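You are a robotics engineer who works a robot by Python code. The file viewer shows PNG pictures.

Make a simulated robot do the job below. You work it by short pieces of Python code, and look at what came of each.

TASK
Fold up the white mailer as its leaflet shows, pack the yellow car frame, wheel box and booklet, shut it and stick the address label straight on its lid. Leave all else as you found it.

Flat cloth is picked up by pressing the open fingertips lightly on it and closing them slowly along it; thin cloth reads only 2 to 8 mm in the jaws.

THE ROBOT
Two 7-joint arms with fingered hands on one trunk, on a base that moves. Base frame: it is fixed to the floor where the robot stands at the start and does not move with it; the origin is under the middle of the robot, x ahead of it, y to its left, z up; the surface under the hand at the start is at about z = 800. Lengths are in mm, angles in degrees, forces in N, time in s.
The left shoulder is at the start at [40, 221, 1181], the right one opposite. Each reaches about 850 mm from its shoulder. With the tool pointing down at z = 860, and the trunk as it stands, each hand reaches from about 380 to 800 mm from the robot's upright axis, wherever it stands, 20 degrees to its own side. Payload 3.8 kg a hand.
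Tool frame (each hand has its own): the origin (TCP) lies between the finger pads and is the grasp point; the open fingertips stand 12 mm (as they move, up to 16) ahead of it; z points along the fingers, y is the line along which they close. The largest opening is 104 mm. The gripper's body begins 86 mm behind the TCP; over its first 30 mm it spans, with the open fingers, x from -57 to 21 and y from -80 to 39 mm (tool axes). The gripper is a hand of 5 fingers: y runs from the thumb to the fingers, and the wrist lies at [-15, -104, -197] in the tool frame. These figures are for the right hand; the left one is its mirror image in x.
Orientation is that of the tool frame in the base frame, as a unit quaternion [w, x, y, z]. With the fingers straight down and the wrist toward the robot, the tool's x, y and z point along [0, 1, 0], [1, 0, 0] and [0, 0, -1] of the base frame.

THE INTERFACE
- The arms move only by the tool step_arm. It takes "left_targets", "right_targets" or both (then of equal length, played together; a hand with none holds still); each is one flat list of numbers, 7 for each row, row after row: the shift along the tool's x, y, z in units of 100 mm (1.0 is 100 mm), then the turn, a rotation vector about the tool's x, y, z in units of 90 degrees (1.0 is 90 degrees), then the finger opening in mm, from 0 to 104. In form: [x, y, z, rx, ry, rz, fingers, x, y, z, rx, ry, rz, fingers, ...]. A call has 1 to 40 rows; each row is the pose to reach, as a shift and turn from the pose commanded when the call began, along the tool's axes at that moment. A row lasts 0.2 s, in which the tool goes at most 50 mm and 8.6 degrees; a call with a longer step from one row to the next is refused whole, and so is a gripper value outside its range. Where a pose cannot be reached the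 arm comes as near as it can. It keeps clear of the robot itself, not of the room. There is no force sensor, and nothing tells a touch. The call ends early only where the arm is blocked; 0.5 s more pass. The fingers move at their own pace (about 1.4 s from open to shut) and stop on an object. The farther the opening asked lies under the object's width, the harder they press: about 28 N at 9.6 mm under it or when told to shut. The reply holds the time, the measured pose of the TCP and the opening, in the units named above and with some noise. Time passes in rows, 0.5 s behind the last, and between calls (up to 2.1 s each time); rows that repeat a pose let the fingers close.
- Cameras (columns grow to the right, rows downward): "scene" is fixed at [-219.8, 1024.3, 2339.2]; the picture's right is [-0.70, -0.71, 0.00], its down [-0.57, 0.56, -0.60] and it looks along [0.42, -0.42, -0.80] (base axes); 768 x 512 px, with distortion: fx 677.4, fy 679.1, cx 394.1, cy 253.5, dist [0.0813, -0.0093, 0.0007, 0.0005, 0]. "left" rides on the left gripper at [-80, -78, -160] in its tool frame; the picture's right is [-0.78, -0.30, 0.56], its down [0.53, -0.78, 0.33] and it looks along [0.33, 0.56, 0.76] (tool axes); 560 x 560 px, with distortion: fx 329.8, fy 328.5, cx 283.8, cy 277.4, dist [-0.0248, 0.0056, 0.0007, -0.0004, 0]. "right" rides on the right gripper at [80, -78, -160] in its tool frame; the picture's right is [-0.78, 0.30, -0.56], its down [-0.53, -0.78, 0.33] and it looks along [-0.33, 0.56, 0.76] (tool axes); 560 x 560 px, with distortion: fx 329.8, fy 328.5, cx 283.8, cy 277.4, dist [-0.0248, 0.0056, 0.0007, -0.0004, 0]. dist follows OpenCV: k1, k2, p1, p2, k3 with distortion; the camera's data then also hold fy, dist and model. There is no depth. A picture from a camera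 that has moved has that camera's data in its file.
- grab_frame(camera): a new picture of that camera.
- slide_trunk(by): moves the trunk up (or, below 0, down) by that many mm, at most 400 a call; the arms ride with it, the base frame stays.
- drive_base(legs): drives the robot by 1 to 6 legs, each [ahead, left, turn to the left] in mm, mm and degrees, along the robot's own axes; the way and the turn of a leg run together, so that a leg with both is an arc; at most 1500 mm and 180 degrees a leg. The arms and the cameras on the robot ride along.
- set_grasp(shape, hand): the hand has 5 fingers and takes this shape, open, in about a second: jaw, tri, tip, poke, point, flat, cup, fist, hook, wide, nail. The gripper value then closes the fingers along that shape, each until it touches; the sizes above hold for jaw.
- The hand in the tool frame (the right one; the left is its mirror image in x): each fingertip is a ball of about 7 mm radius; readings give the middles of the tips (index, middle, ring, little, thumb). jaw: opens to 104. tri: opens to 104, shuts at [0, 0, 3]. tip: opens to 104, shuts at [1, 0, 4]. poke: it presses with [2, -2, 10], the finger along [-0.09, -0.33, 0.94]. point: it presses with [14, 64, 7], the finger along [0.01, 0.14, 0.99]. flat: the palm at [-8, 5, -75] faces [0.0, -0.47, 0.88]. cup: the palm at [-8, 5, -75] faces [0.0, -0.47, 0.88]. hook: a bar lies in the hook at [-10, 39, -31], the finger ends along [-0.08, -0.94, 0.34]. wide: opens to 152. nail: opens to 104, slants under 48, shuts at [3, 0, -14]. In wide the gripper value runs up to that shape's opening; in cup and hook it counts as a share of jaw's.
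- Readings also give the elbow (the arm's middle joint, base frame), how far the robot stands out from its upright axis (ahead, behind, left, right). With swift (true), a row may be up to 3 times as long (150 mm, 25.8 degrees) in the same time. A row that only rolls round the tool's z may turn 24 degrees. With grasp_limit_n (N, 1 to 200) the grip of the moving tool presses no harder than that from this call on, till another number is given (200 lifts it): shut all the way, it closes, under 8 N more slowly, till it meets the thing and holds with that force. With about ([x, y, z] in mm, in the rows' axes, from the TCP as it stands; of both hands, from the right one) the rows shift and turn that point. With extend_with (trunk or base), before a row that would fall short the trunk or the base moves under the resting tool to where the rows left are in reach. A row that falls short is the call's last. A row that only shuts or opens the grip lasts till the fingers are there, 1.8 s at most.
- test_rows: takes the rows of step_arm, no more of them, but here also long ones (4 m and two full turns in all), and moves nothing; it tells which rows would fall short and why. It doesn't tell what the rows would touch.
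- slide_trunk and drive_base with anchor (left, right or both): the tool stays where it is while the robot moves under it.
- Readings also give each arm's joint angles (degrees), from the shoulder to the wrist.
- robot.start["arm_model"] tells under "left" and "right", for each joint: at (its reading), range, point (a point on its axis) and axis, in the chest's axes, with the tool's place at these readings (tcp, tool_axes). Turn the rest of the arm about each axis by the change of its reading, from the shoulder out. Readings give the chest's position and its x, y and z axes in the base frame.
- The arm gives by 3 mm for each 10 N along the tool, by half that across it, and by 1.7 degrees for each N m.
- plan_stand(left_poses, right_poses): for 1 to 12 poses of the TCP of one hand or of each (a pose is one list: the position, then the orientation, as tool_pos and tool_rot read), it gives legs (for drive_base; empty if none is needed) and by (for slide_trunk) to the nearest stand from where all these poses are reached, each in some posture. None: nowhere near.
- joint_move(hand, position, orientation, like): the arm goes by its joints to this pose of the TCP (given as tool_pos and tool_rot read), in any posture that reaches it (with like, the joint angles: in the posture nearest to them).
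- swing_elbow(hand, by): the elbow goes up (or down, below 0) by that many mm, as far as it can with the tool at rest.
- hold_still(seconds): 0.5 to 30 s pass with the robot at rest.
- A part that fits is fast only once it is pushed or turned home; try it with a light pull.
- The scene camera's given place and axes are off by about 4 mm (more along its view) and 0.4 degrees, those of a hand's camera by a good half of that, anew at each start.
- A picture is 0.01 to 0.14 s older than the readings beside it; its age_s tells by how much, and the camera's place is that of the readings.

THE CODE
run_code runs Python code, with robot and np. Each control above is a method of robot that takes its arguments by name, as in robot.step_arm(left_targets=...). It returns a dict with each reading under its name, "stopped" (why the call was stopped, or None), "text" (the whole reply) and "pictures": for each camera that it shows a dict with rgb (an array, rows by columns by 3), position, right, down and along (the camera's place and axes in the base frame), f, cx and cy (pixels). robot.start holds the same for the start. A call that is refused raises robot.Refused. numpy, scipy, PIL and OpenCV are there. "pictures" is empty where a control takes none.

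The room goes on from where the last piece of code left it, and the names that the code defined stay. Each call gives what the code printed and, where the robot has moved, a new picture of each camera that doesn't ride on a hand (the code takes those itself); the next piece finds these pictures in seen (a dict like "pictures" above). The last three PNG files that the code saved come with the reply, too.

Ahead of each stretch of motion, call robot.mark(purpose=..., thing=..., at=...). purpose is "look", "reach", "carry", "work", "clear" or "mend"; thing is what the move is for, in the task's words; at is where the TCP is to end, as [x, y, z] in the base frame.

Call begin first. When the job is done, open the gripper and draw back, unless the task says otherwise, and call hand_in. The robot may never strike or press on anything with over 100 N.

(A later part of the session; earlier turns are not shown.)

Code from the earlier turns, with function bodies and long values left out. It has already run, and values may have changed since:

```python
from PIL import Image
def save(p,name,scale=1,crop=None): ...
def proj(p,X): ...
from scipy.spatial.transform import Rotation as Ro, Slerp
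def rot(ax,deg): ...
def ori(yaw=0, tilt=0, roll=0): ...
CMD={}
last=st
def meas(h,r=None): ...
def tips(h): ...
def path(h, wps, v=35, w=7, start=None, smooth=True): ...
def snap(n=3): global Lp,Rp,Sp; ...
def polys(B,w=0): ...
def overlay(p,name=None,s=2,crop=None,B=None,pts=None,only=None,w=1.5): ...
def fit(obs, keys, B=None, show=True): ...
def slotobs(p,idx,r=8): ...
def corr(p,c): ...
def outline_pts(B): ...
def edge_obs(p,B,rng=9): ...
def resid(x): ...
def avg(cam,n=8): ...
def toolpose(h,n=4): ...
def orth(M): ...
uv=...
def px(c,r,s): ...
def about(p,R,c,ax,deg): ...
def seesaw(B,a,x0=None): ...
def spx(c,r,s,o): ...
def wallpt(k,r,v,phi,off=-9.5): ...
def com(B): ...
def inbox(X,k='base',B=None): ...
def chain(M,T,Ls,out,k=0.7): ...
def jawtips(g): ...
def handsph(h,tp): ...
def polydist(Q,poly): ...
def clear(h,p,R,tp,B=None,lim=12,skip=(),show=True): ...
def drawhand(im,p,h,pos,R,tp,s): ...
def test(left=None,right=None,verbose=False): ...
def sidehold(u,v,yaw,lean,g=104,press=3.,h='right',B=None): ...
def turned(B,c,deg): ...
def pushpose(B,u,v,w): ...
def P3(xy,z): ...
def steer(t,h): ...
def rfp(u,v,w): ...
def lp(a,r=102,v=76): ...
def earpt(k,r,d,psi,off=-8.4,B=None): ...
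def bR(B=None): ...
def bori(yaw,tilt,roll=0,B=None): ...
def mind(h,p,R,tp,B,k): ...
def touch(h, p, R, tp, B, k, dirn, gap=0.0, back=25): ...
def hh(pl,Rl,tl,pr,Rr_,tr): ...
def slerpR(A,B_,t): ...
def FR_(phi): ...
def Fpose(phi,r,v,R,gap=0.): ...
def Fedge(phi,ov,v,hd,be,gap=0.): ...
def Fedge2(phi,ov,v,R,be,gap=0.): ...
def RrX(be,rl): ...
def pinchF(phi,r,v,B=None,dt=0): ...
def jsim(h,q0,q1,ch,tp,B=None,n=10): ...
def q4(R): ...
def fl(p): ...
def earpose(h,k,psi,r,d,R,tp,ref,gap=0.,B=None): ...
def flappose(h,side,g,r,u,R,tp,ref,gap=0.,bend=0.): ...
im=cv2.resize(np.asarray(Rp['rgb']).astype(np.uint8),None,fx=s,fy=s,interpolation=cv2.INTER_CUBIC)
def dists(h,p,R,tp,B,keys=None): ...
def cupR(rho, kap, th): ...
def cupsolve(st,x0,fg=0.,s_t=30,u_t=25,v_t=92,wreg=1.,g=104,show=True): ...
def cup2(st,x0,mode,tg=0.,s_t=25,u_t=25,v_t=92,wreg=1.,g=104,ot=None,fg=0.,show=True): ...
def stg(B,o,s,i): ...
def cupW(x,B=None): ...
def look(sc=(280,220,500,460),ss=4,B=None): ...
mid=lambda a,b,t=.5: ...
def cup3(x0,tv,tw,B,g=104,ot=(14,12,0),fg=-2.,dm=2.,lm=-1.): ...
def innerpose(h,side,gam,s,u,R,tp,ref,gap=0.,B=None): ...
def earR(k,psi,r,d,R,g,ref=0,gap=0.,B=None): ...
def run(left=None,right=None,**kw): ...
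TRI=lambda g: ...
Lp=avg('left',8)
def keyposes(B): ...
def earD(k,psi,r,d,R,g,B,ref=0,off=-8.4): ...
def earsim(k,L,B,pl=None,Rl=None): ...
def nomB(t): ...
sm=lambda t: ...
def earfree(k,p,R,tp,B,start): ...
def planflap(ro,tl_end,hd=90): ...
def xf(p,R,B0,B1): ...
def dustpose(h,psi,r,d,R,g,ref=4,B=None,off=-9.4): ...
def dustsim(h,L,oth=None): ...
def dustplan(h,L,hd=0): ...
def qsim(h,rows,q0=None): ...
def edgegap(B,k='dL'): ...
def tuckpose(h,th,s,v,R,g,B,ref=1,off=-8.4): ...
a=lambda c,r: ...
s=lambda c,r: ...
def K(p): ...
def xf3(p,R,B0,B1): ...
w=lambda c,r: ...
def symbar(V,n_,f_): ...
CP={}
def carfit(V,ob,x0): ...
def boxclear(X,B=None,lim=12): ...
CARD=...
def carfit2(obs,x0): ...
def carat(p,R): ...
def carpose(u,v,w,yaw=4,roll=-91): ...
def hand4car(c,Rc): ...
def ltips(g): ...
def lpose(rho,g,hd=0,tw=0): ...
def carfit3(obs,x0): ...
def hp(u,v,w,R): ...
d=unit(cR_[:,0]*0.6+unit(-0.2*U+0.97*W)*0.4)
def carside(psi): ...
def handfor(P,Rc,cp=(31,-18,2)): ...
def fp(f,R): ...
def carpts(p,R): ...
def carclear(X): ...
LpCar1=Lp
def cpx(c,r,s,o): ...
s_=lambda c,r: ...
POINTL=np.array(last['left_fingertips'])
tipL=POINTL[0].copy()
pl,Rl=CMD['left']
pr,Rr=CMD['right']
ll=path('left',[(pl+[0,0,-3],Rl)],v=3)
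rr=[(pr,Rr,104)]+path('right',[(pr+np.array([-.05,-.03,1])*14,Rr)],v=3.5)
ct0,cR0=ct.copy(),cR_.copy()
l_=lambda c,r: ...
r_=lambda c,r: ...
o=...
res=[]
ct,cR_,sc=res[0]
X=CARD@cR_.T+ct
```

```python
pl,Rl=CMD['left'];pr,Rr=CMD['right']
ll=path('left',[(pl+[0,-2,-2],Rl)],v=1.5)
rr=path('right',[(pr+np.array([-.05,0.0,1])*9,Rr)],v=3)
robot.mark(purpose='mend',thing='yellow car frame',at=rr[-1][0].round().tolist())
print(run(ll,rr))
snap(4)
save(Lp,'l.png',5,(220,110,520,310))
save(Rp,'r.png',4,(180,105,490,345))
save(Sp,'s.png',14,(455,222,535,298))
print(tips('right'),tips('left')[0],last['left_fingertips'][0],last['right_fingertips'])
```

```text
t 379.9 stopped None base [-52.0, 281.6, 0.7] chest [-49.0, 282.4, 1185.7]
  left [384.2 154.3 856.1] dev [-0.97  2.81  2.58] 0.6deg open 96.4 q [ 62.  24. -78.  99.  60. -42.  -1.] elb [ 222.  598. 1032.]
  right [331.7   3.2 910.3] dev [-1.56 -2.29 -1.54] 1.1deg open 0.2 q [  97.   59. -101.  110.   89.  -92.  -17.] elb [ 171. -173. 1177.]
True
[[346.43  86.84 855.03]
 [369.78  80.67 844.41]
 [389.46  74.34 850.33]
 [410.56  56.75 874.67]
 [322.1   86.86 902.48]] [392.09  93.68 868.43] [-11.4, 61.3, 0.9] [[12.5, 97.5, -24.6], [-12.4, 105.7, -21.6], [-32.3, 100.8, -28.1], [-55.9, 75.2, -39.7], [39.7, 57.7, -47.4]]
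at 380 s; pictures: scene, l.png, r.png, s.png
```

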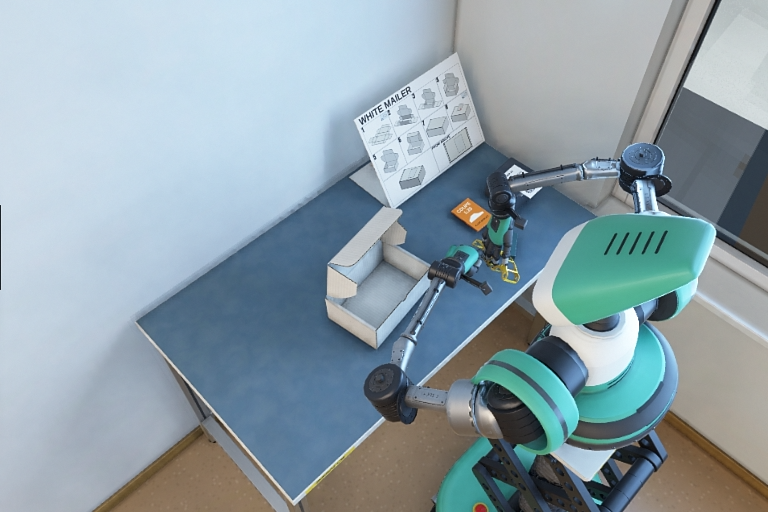

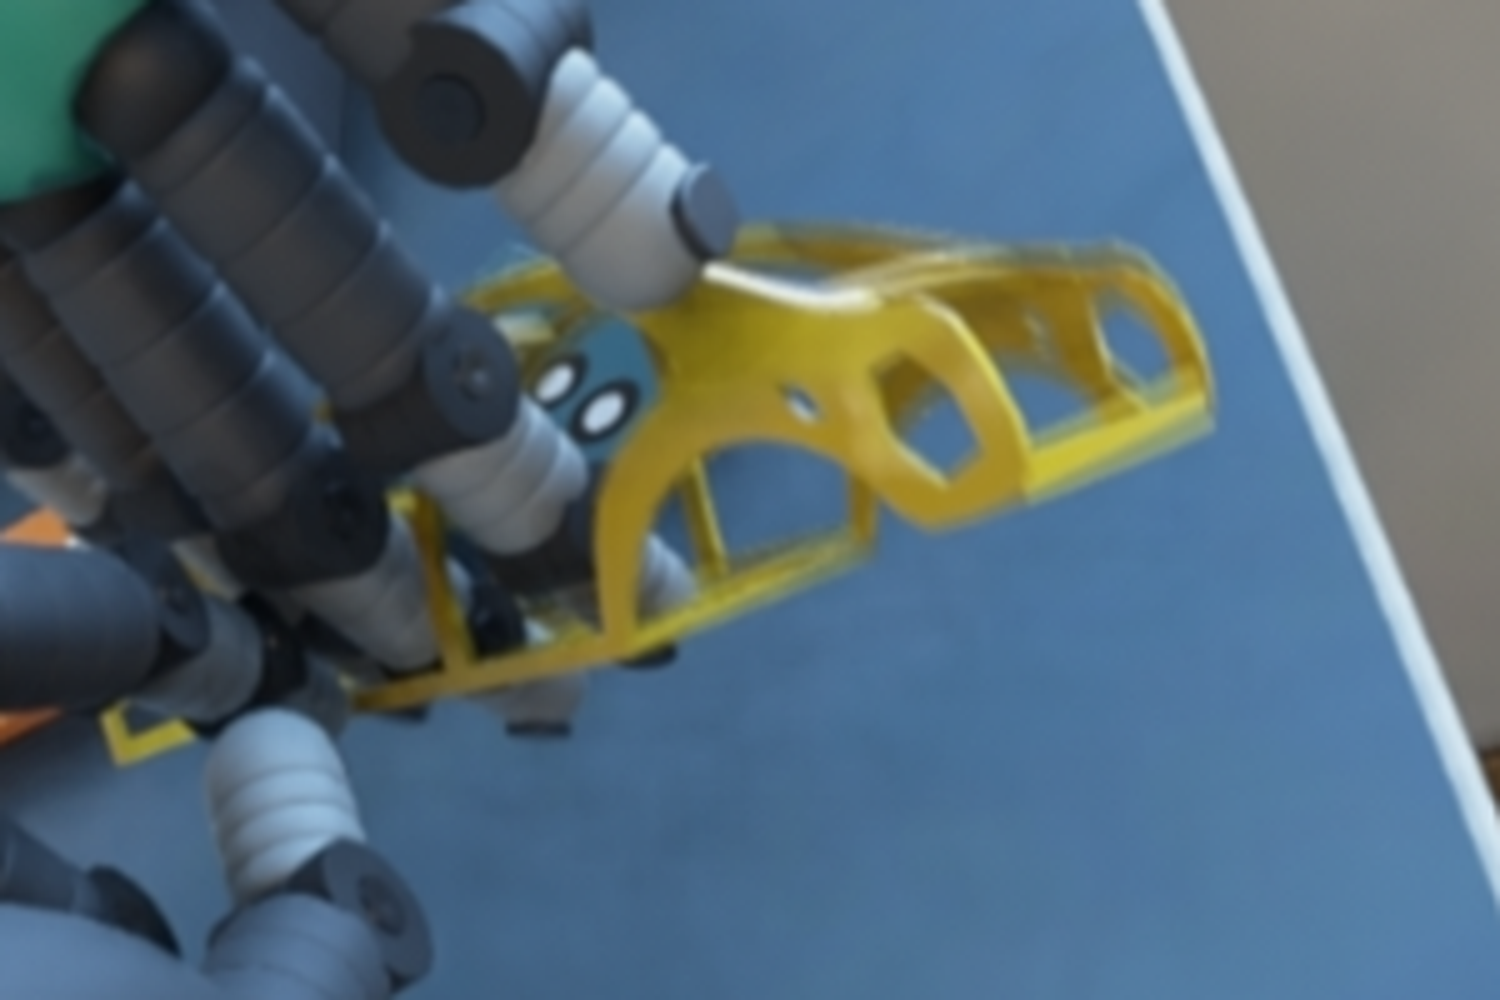

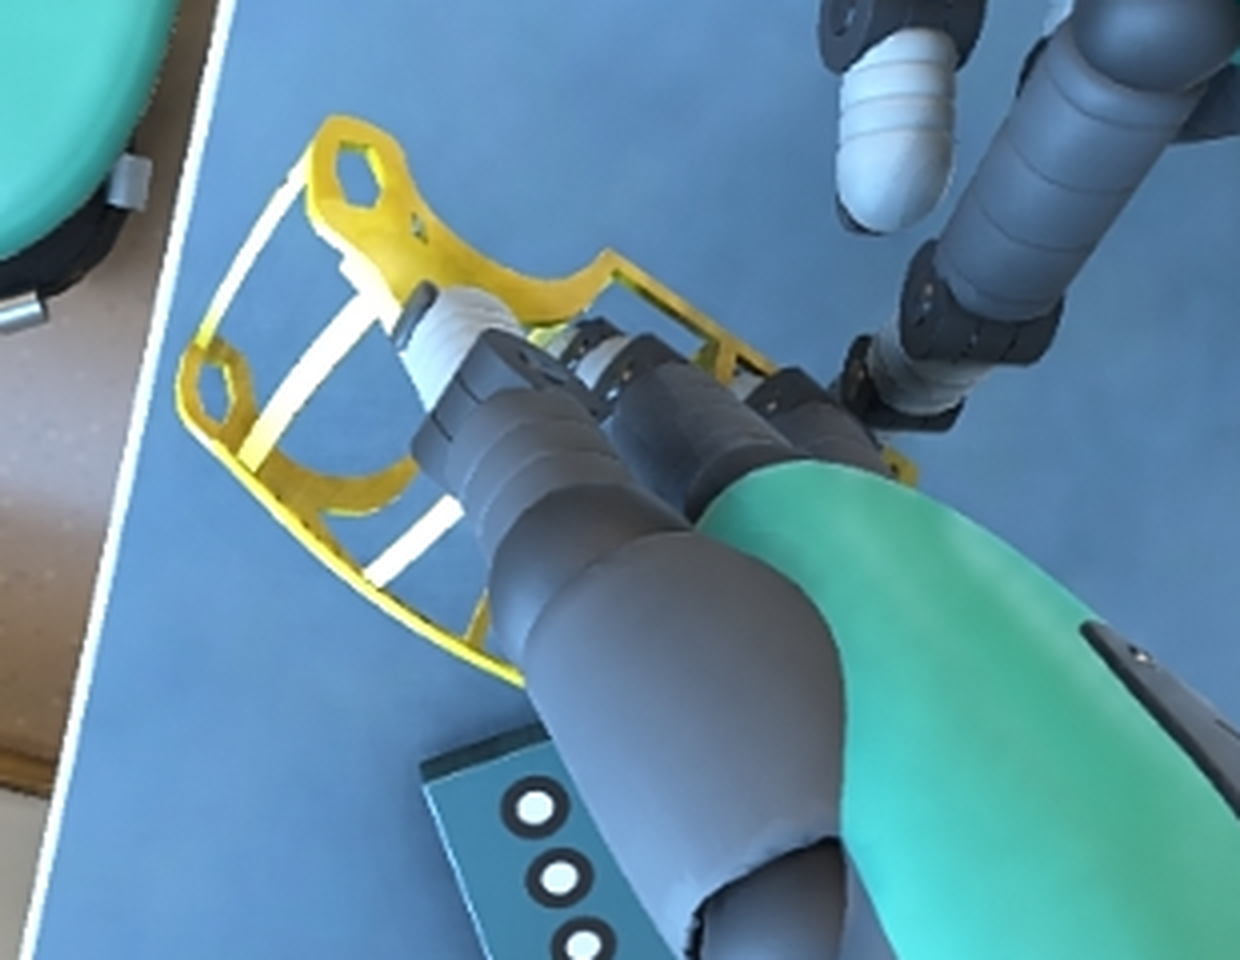

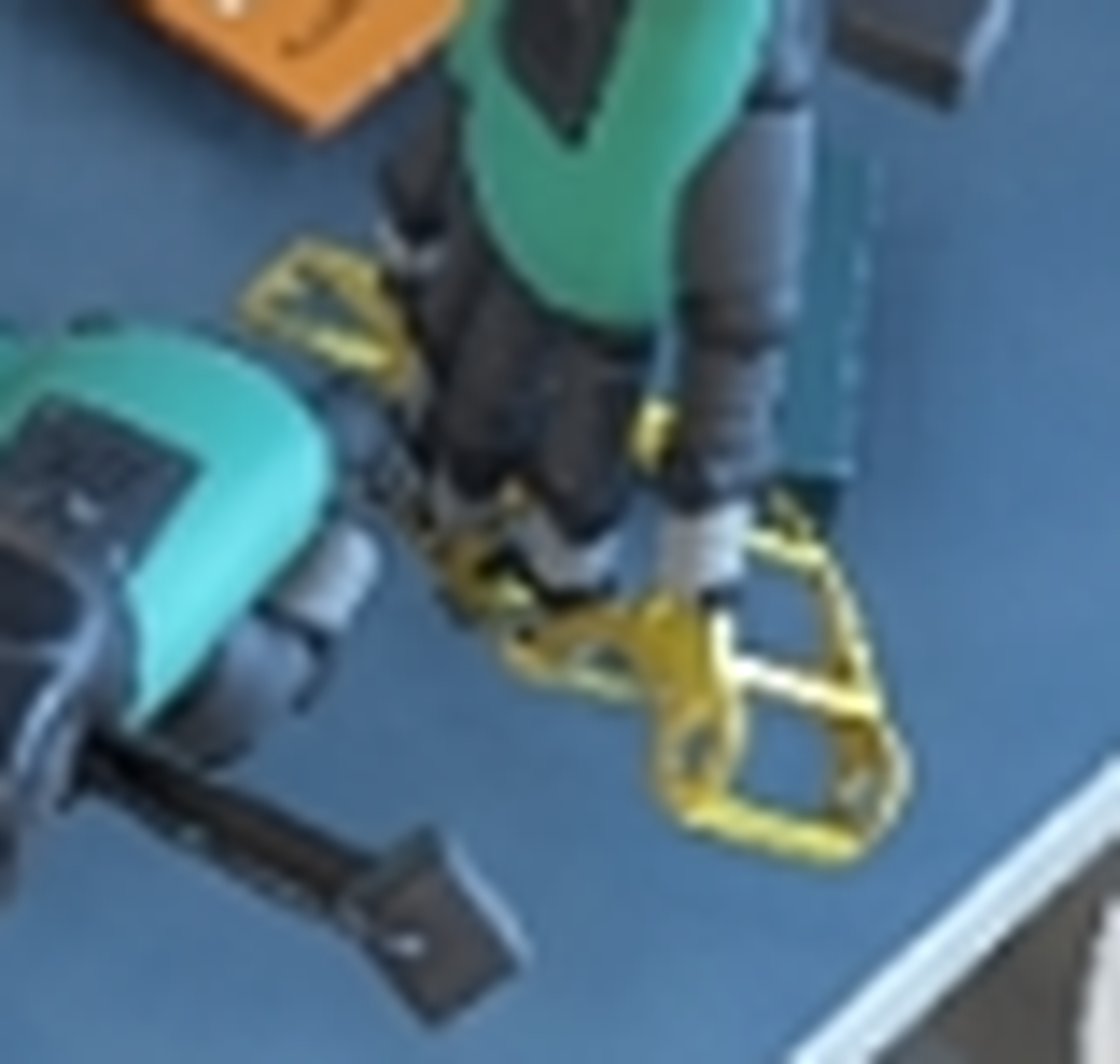

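```python
fr=[robot.grab_frame(camera='left')['pictures']['left'] for i in range(3)]
fr2=[robot.grab_frame(camera='right')['pictures']['right'] for i in range(2)]
save(fr[-1],'l.png',9,(240,160,400,280))
save(fr[-1],'l2.png',5,(220,110,520,310))
save(fr2[-1],'r.png',4,(180,105,490,345))
print([f.get('age_s') for f in fr])
```

```text
[0.039, 0.039, 0.039]
at 380 s; pictures: l.png, l2.png, r.png
```

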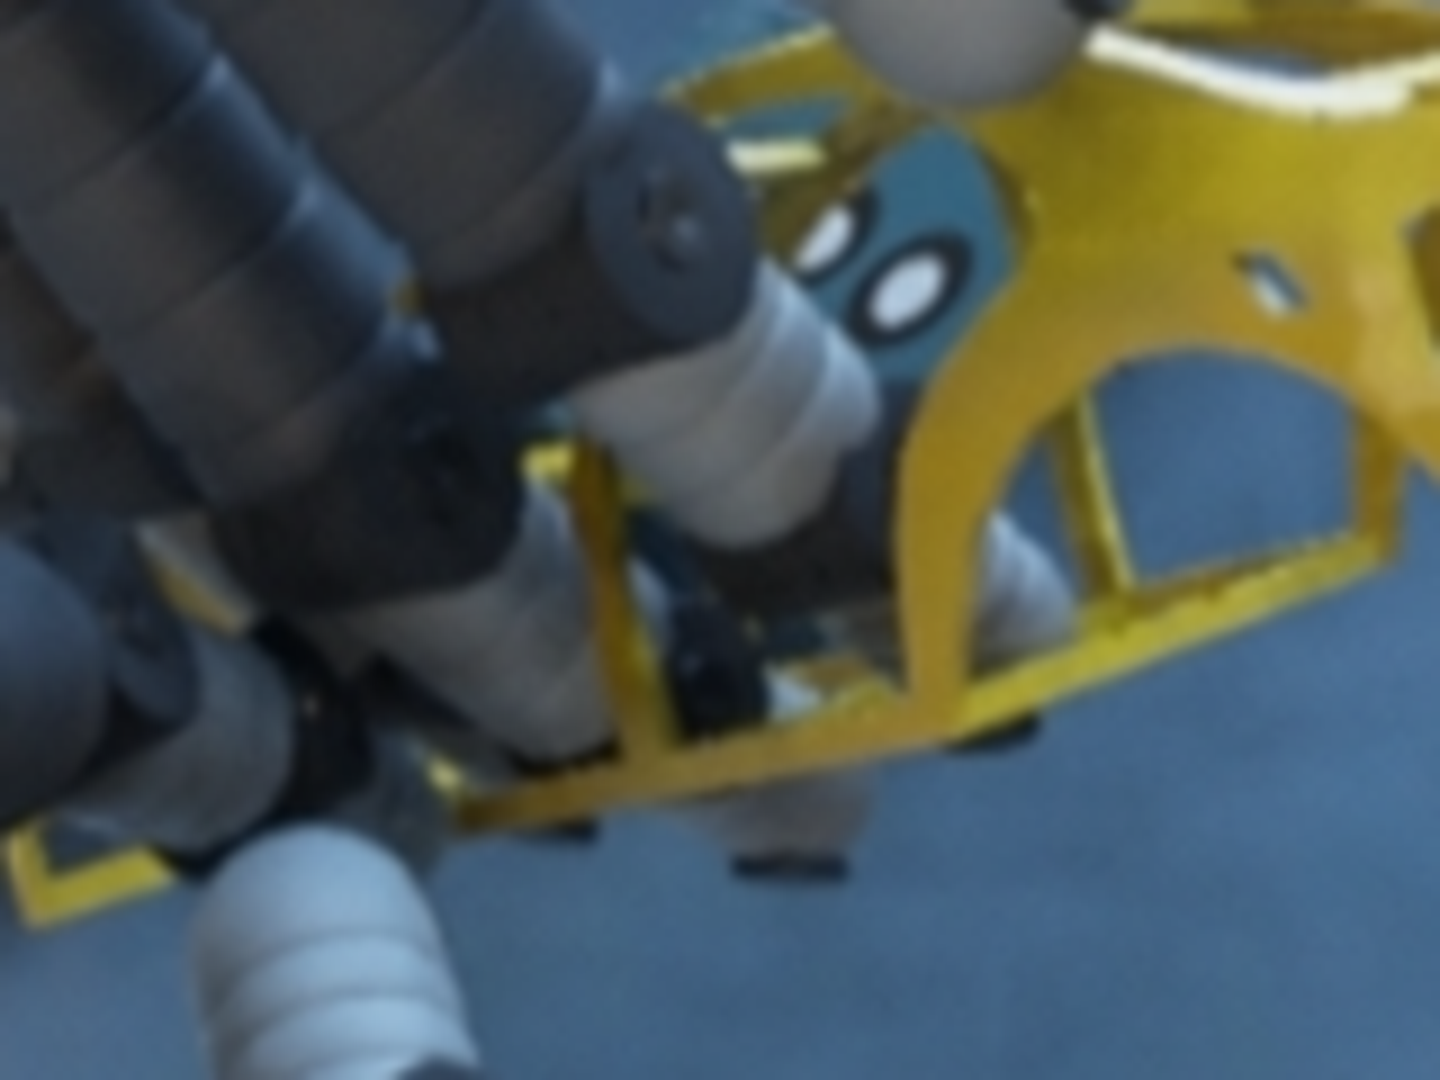

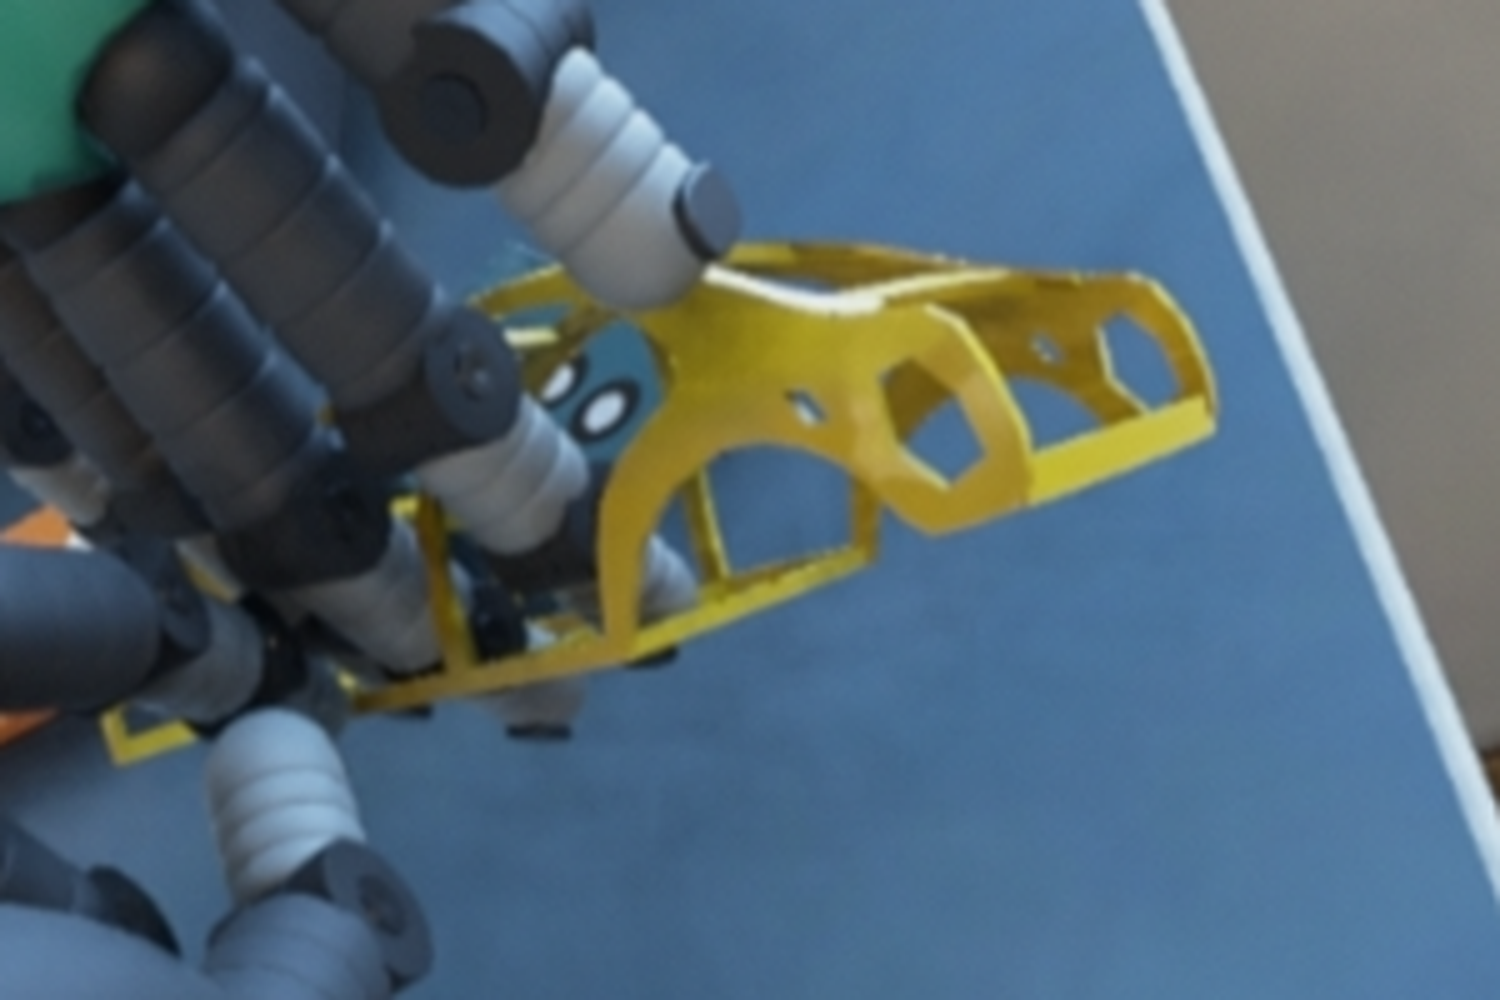

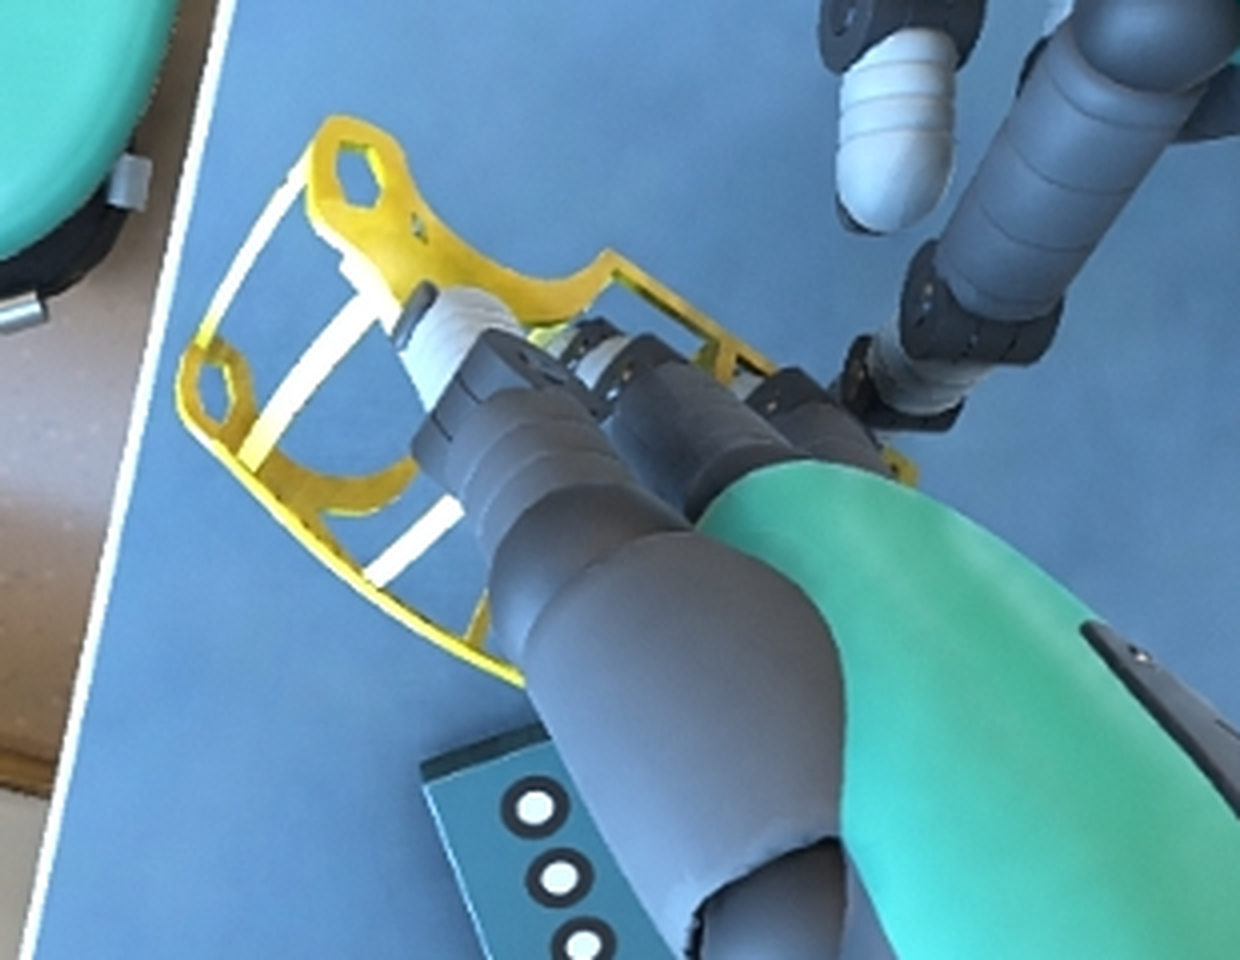

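```python
Lp=fr[-1];Rp=fr2[-1]
o=[(Lp,'sillRF',l_(618,650)),(Lp,'BbotF',l_(458,678)),(Lp,'sillR',l_(868,552)),(Lp,'Bbot',l_(718,580)),(Lp,'tailF',l_(1030,490)),(Lp,'tailN',l_(1212,420)),(Lp,'noseF',l_(125,758)),
(Rp,'sillRF',r_(608,258)),(Rp,'BbotF',r_(730,350)),(Rp,'tailF',r_(318,145)),(Rp,'tailN',r_(205,340)),(Rp,'bootF',r_(368,300)),(Rp,'bootN',r_(248,465)),(Rp,'rrN',r_(372,582)),(Rp,'Btop',r_(472,640))]
ct,cR_,sc=carfit3(o,np.r_[ct,Ro.from_matrix(cR_).as_rotvec()])
print(ct,cR_)
for k in CP: print(k,(cR_@(CP[k]*sc)+ct).round(1),end='; ')
def fingers_in_car():
    p,R=meas('right');tp=np.array(last['right_fingertips']);out={}
    for i,(nm,M) in enumerate([('index',(9,27,-78)),('middle',(-11,30,-75)),('ring',(-30,27,-77)),('little',(-47,18,-80))]):
        Ls=np.array([45,27,18.])*(0.85 if i==3 else 1);P=chain(M,tp[i],Ls,[0,1,-.6])
        out[nm]=(P@R.T+p-ct)@cR_
    return out
print()
for k,v in fingers_in_car().items(): print(k,v.round(0).tolist())
print('left tip',(tips('left')[0]-ct)@cR_)
X=CARD@cR_.T+ct;print(X[:,2].min(),CARD[X[:,2].argmin()])
# overlay of model finger joints
im=Image.fromarray(Lp['rgb']).crop((240,160,400,280)).resize((1440,1080),Image.BICUBIC);d=ImageDraw.Draw(im)
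for k,v in fingers_in_car().items():
    uv=(proj(Lp,v@cR_.T+ct)+.5-[240,160])*9
    d.line([tuple(x) for x in uv],fill='red',width=2)
    for x in uv: d.ellipse([x[0]-6,x[1]-6,x[0]+6,x[1]+6],fill='red')
uv=(proj(Lp,tips('left')[0])[0]+.5-[240,160])*9;d.ellipse([uv[0]-6,uv[1]-6,uv[0]+6,uv[1]+6],fill='lime')
im.save('o.png')
```

```text
res [ 1.  -2.2  2.4  0.7 -0.9 -0.7 -2.   2.8 -2.2  0.9 -1.6  0.8 -1.   0.7 -2.5  1.5 -3.  -0.1  1.9 -6.5 -2.8  0.2 -0.5  2.9  0.8  0.3 -1.3 -0.8  1.5  2.6] scale 0.985
[356.78  76.7  843.68] [[ 0.25 -0.96 -0.09]
 [ 0.68  0.25 -0.69]
 [ 0.69  0.11  0.72]]
rrN [319.   43.9 864.3]; rrF [328.8  68.  888.7]; bootN [295.5  55.8 854.2]; bootF [306.8  86.5 885.3]; frN [351.5  35.5 861. ]; frF [366.   57.6 884.2]; sillR [324.9  61.4 826.2]; Bbot [349.5  56.1 824.3]; sillF [386.1  45.4 818.7]; Btop [341.6  35.5 860.3]; front [417.9  22.8 829.7]; sillRF [340.4 102.9 868.2]; BbotF [364.4  95.8 864.4]; sillFF [401.9  87.6 861.3]; BtopF [352.   63.3 888.4]; noseF [436.   75.7 858.3]; tailF [294.4 111.  874.3]; noseN [421.   35.5 817.7]; tailN [279.9  72.2 835. ]; 
index [[67.0, 12.0, 71.0], [45.0, 12.0, 32.0], [27.0, 13.0, 13.0], [12.0, 14.0, 2.0]]
middle [[62.0, -7.0, 71.0], [34.0, -9.0, 34.0], [18.0, -11.0, 11.0], [7.0, -11.0, -3.0]]
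ring [[62.0, -26.0, 75.0], [43.0, -30.0, 35.0], [25.0, -31.0, 15.0], [11.0, -31.0, 3.0]]
little [[64.0, -42.0, 86.0], [53.0, -49.0, 50.0], [36.0, -52.0, 35.0], [21.0, -53.0, 31.0]]
left tip [ 37.54 -27.03   2.77]
817.2930553708384 [-30. -76.   4.]
Traceback (most recent call last):
  File "code287", line 18, in <module>
    im=Image.fromarray(Lp['rgb']).crop((240,160,400,280)).resize((1440,1080),Image.BICUBIC);d=ImageDraw.Draw(im)
                                                                                              ^^^^^^^^^
NameError: name 'ImageDraw' is not defined
at 380 s; pictures: none, as the robot has not moved
```

```python
from PIL import ImageDraw
def fover(V,crop,s,name):
    im=Image.fromarray(V['rgb']).crop(crop).resize(((crop[2]-crop[0])*s,(crop[3]-crop[1])*s),Image.BICUBIC);d=ImageDraw.Draw(im)
    for k,v in fingers_in_car().items():
        uv=(proj(V,v@cR_.T+ct)+.5-crop[:2])*s
        d.line([tuple(x) for x in uv],fill='red',width=2)
        for x in uv: d.ellipse([x[0]-6,x[1]-6,x[0]+6,x[1]+6],fill='red')
    uv=(proj(V,tips('left')[0])[0]+.5-crop[:2])*s;d.ellipse([uv[0]-6,uv[1]-6,uv[0]+6,uv[1]+6],fill='lime')
    for k in CP:
        x=(proj(V,cR_@CP[k]+ct)[0]+.5-crop[:2])*s;d.ellipse([x[0]-4,x[1]-4,x[0]+4,x[1]+4],fill='cyan');d.text((x[0]+6,x[1]),k,fill='cyan')
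    im.save(name)
fover(Lp,(220,130,400,280),8,'o.png')
save(LpCar1,'l.png',10,(280,180,400,280))
```

```text
at 380 s; pictures: o.png, l.png
```

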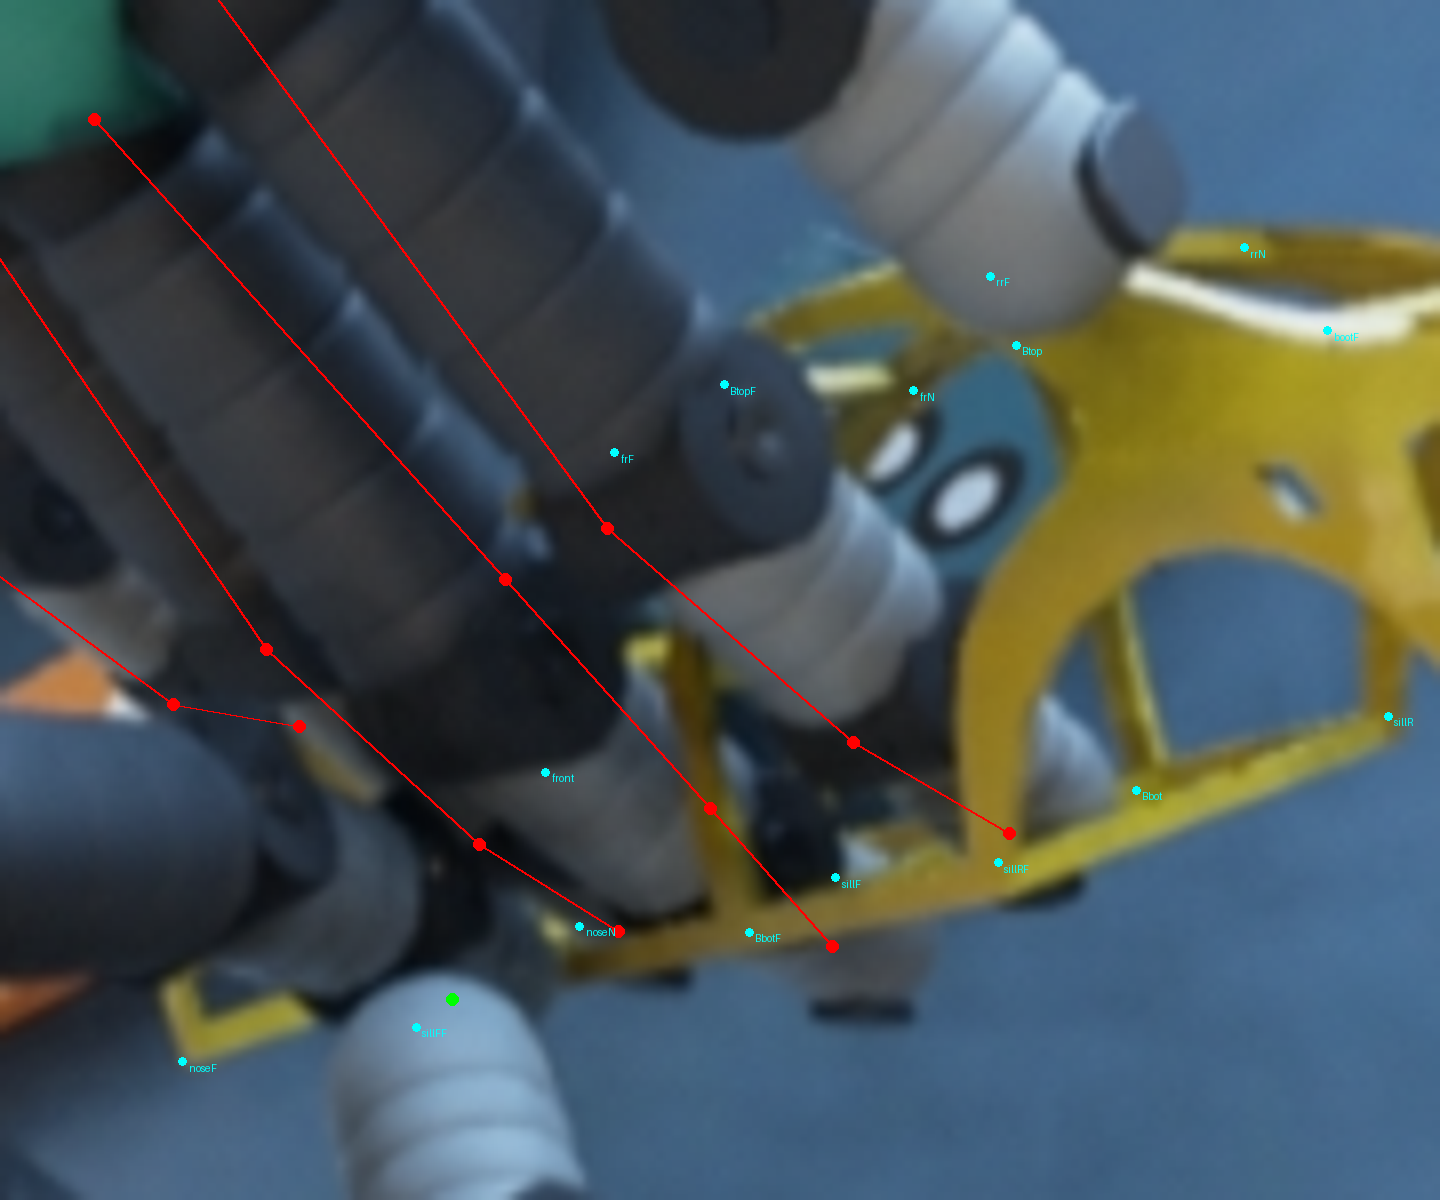

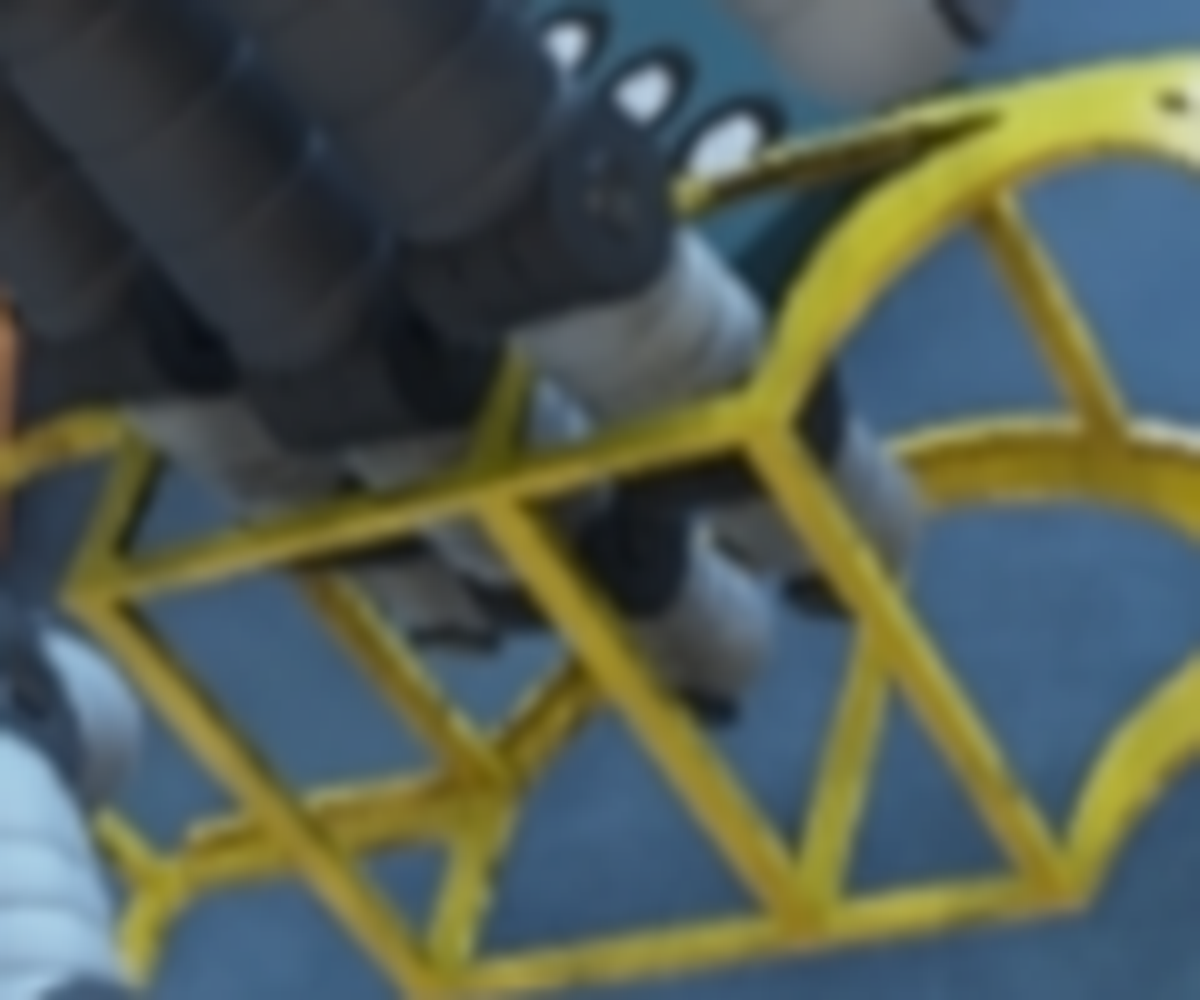

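```python
pl,Rl=CMD['left'];pr,Rr=CMD['right']
rr=path('right',[(pr+np.array([-.05,0.0,1])*8,Rr)],v=2.7)
robot.mark(purpose='mend',thing='yellow car frame',at=rr[-1][0].round().tolist())
print(run(None,rr))
snap(1);snap(2)
save(Lp,'l.png',5,(220,110,520,310))
save(Rp,'r.png',4,(180,105,490,345))
save(Sp,'s.png',14,(455,222,535,298))
print(tips('right'),tips('left')[0],last['left_fingertips'][0],last['right_fingertips'])
```

```text
t 381.2 stopped None base [-52.0, 281.6, 0.7] chest [-48.9, 282.3, 1185.7]
  left [384.8 152.  857.2] dev [-0.37  0.51  3.68] 0.8deg open 0.0 q [ 62.  24. -78.  99.  60. -42.  -1.] elb [ 220.  598. 1029.]
  right [331.7   3.4 918.7] dev [-1.16 -2.09 -1.14] 1.5deg open 95.8 q [  97.   59. -101.  110.   90.  -94.  -17.] elb [ 173. -172. 1181.]
True
[[347.38  84.41 863.6 ]
 [366.67  76.94 850.55]
 [386.81  69.85 858.55]
 [407.71  53.47 880.44]
 [322.1   87.02 910.42]] [389.96  86.18 872.18] [-15.5, 65.9, -0.4] [[10.7, 95.7, -23.9], [-11.2, 104.2, -17.1], [-31.6, 97.3, -24.6], [-54.8, 74.2, -35.2], [39.7, 57.7, -47.4]]
at 381 s; pictures: scene, l.png, r.png, s.png
```

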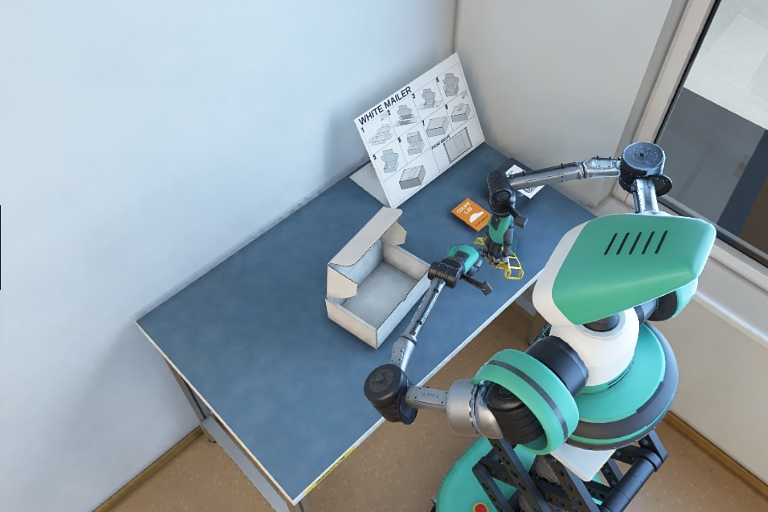

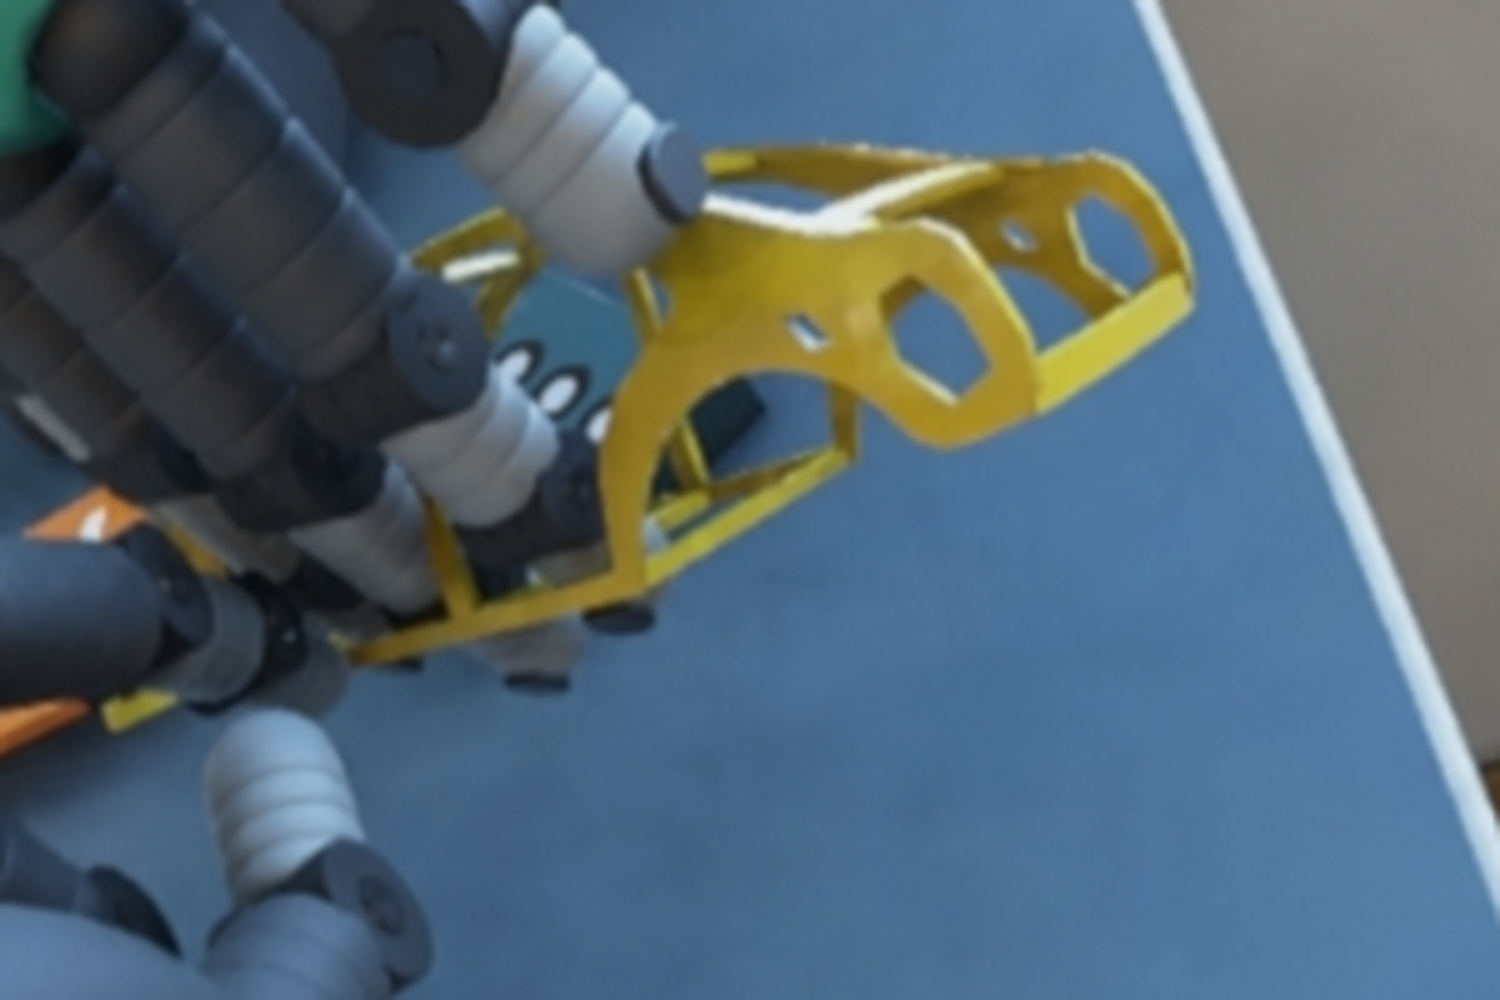

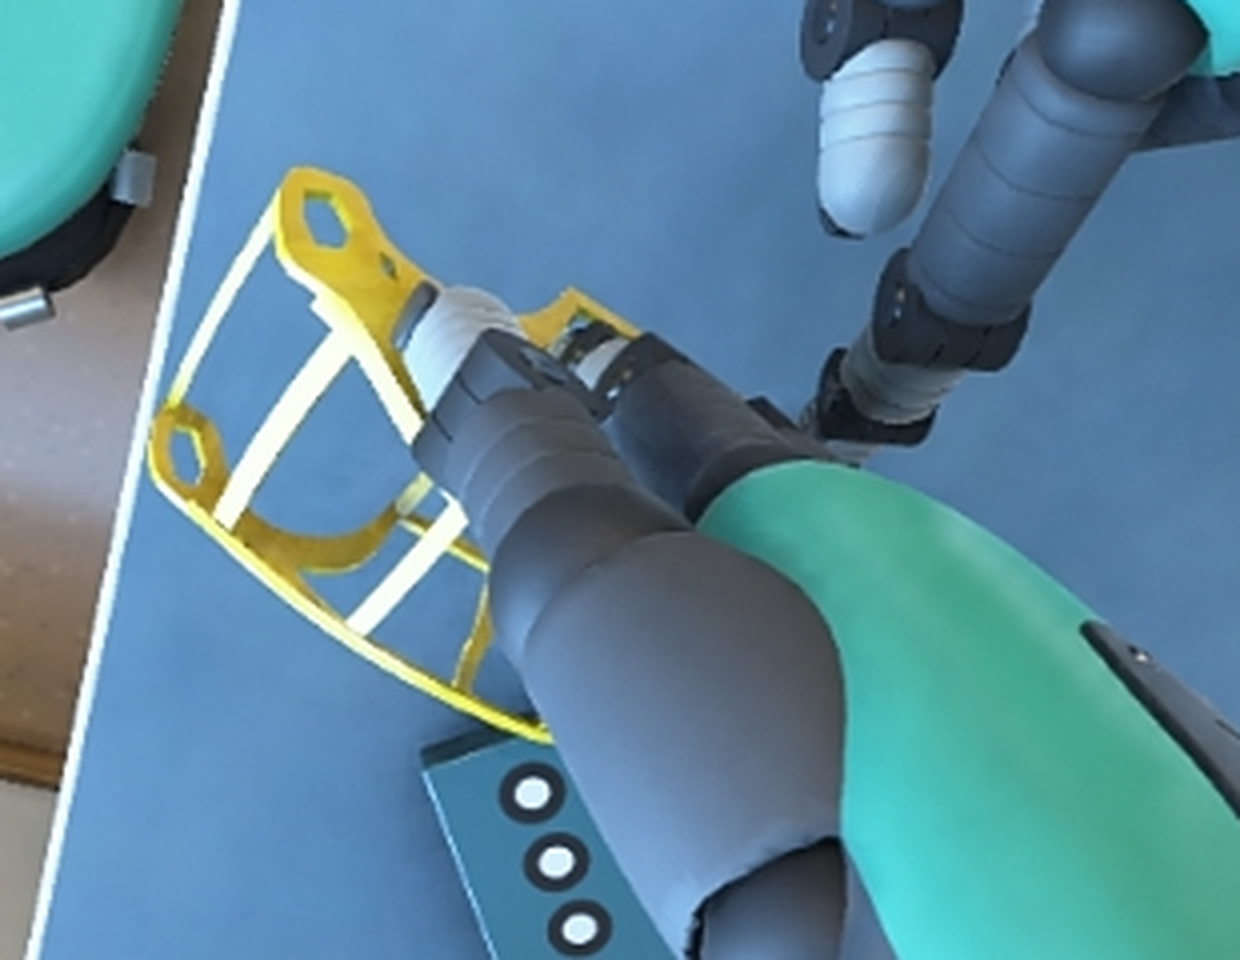

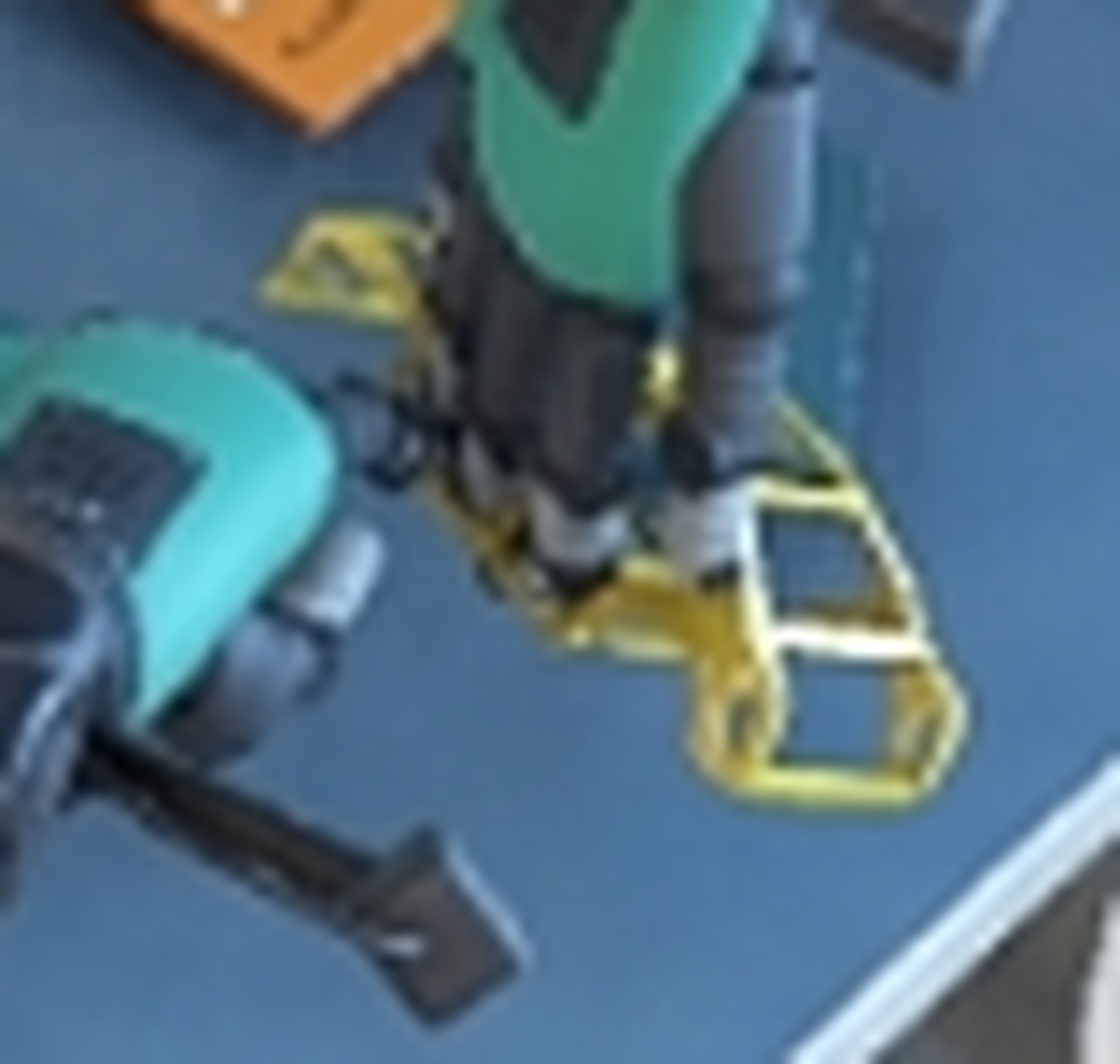

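```python
pl,Rl=CMD['left'];pr,Rr=CMD['right']
RlP=ori(-75,8,0)
tl0=pl+Rl@tipL
ll=path('left',[(tl0+[0,10,6]-Rl@tipL,Rl),(np.array([388,135,862.])-RlP@tipL,RlP)],v=12)
rr=path('right',[(pr+[1,0,-20],Rr)],v=6)
print(len(ll),len(rr),clear('left',*ll[-1][:2],POINTL,lim=30,show=False))
robot.mark(purpose='mend',thing='yellow car frame',at=ll[-1][0].round().tolist())
print(run(ll,rr))
snap(1);snap(1);snap(3)
save(Lp,'l.png',5,(220,110,520,310))
save(Rp,'r.png',4,(180,105,490,345))
save(Sp,'s.png',14,(455,222,535,298))
print(tips('right'),tips('left')[0],last['left_fingertips'][0],last['right_fingertips'])
```

```text
4 4 {}
t 382.6 stopped None base [-52.0, 281.6, 0.7] chest [-50.3, 284.0, 1186.2]
  left [385.5 197.  857.7] dev [-0.71  0.84  1.04] 0.1deg open 96.2 q [ 65.  29. -79. 101.  69. -46.  -9.] elb [ 222.  620. 1047.]
  right [332.    6.9 899.3] dev [-1.86  1.41 -0.54] 0.3deg open 95.8 q [  98.   58. -104.  109.   89.  -90.  -17.] elb [ 171. -170. 1179.]
True
[[346.77  89.1  847.68]
 [368.7   87.76 833.37]
 [386.78  75.7  840.85]
 [409.6   61.15 862.96]
 [321.84  90.62 892.93]] [387.51 134.11 867.21] [-14.3, 62.0, -0.8] [[11.5, 94.4, -24.4], [-10.7, 108.0, -21.3], [-31.1, 97.9, -24.5], [-55.3, 76.3, -37.5], [39.7, 57.7, -47.4]]
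at 383 s; pictures: scene, l.png, r.png, s.png
```

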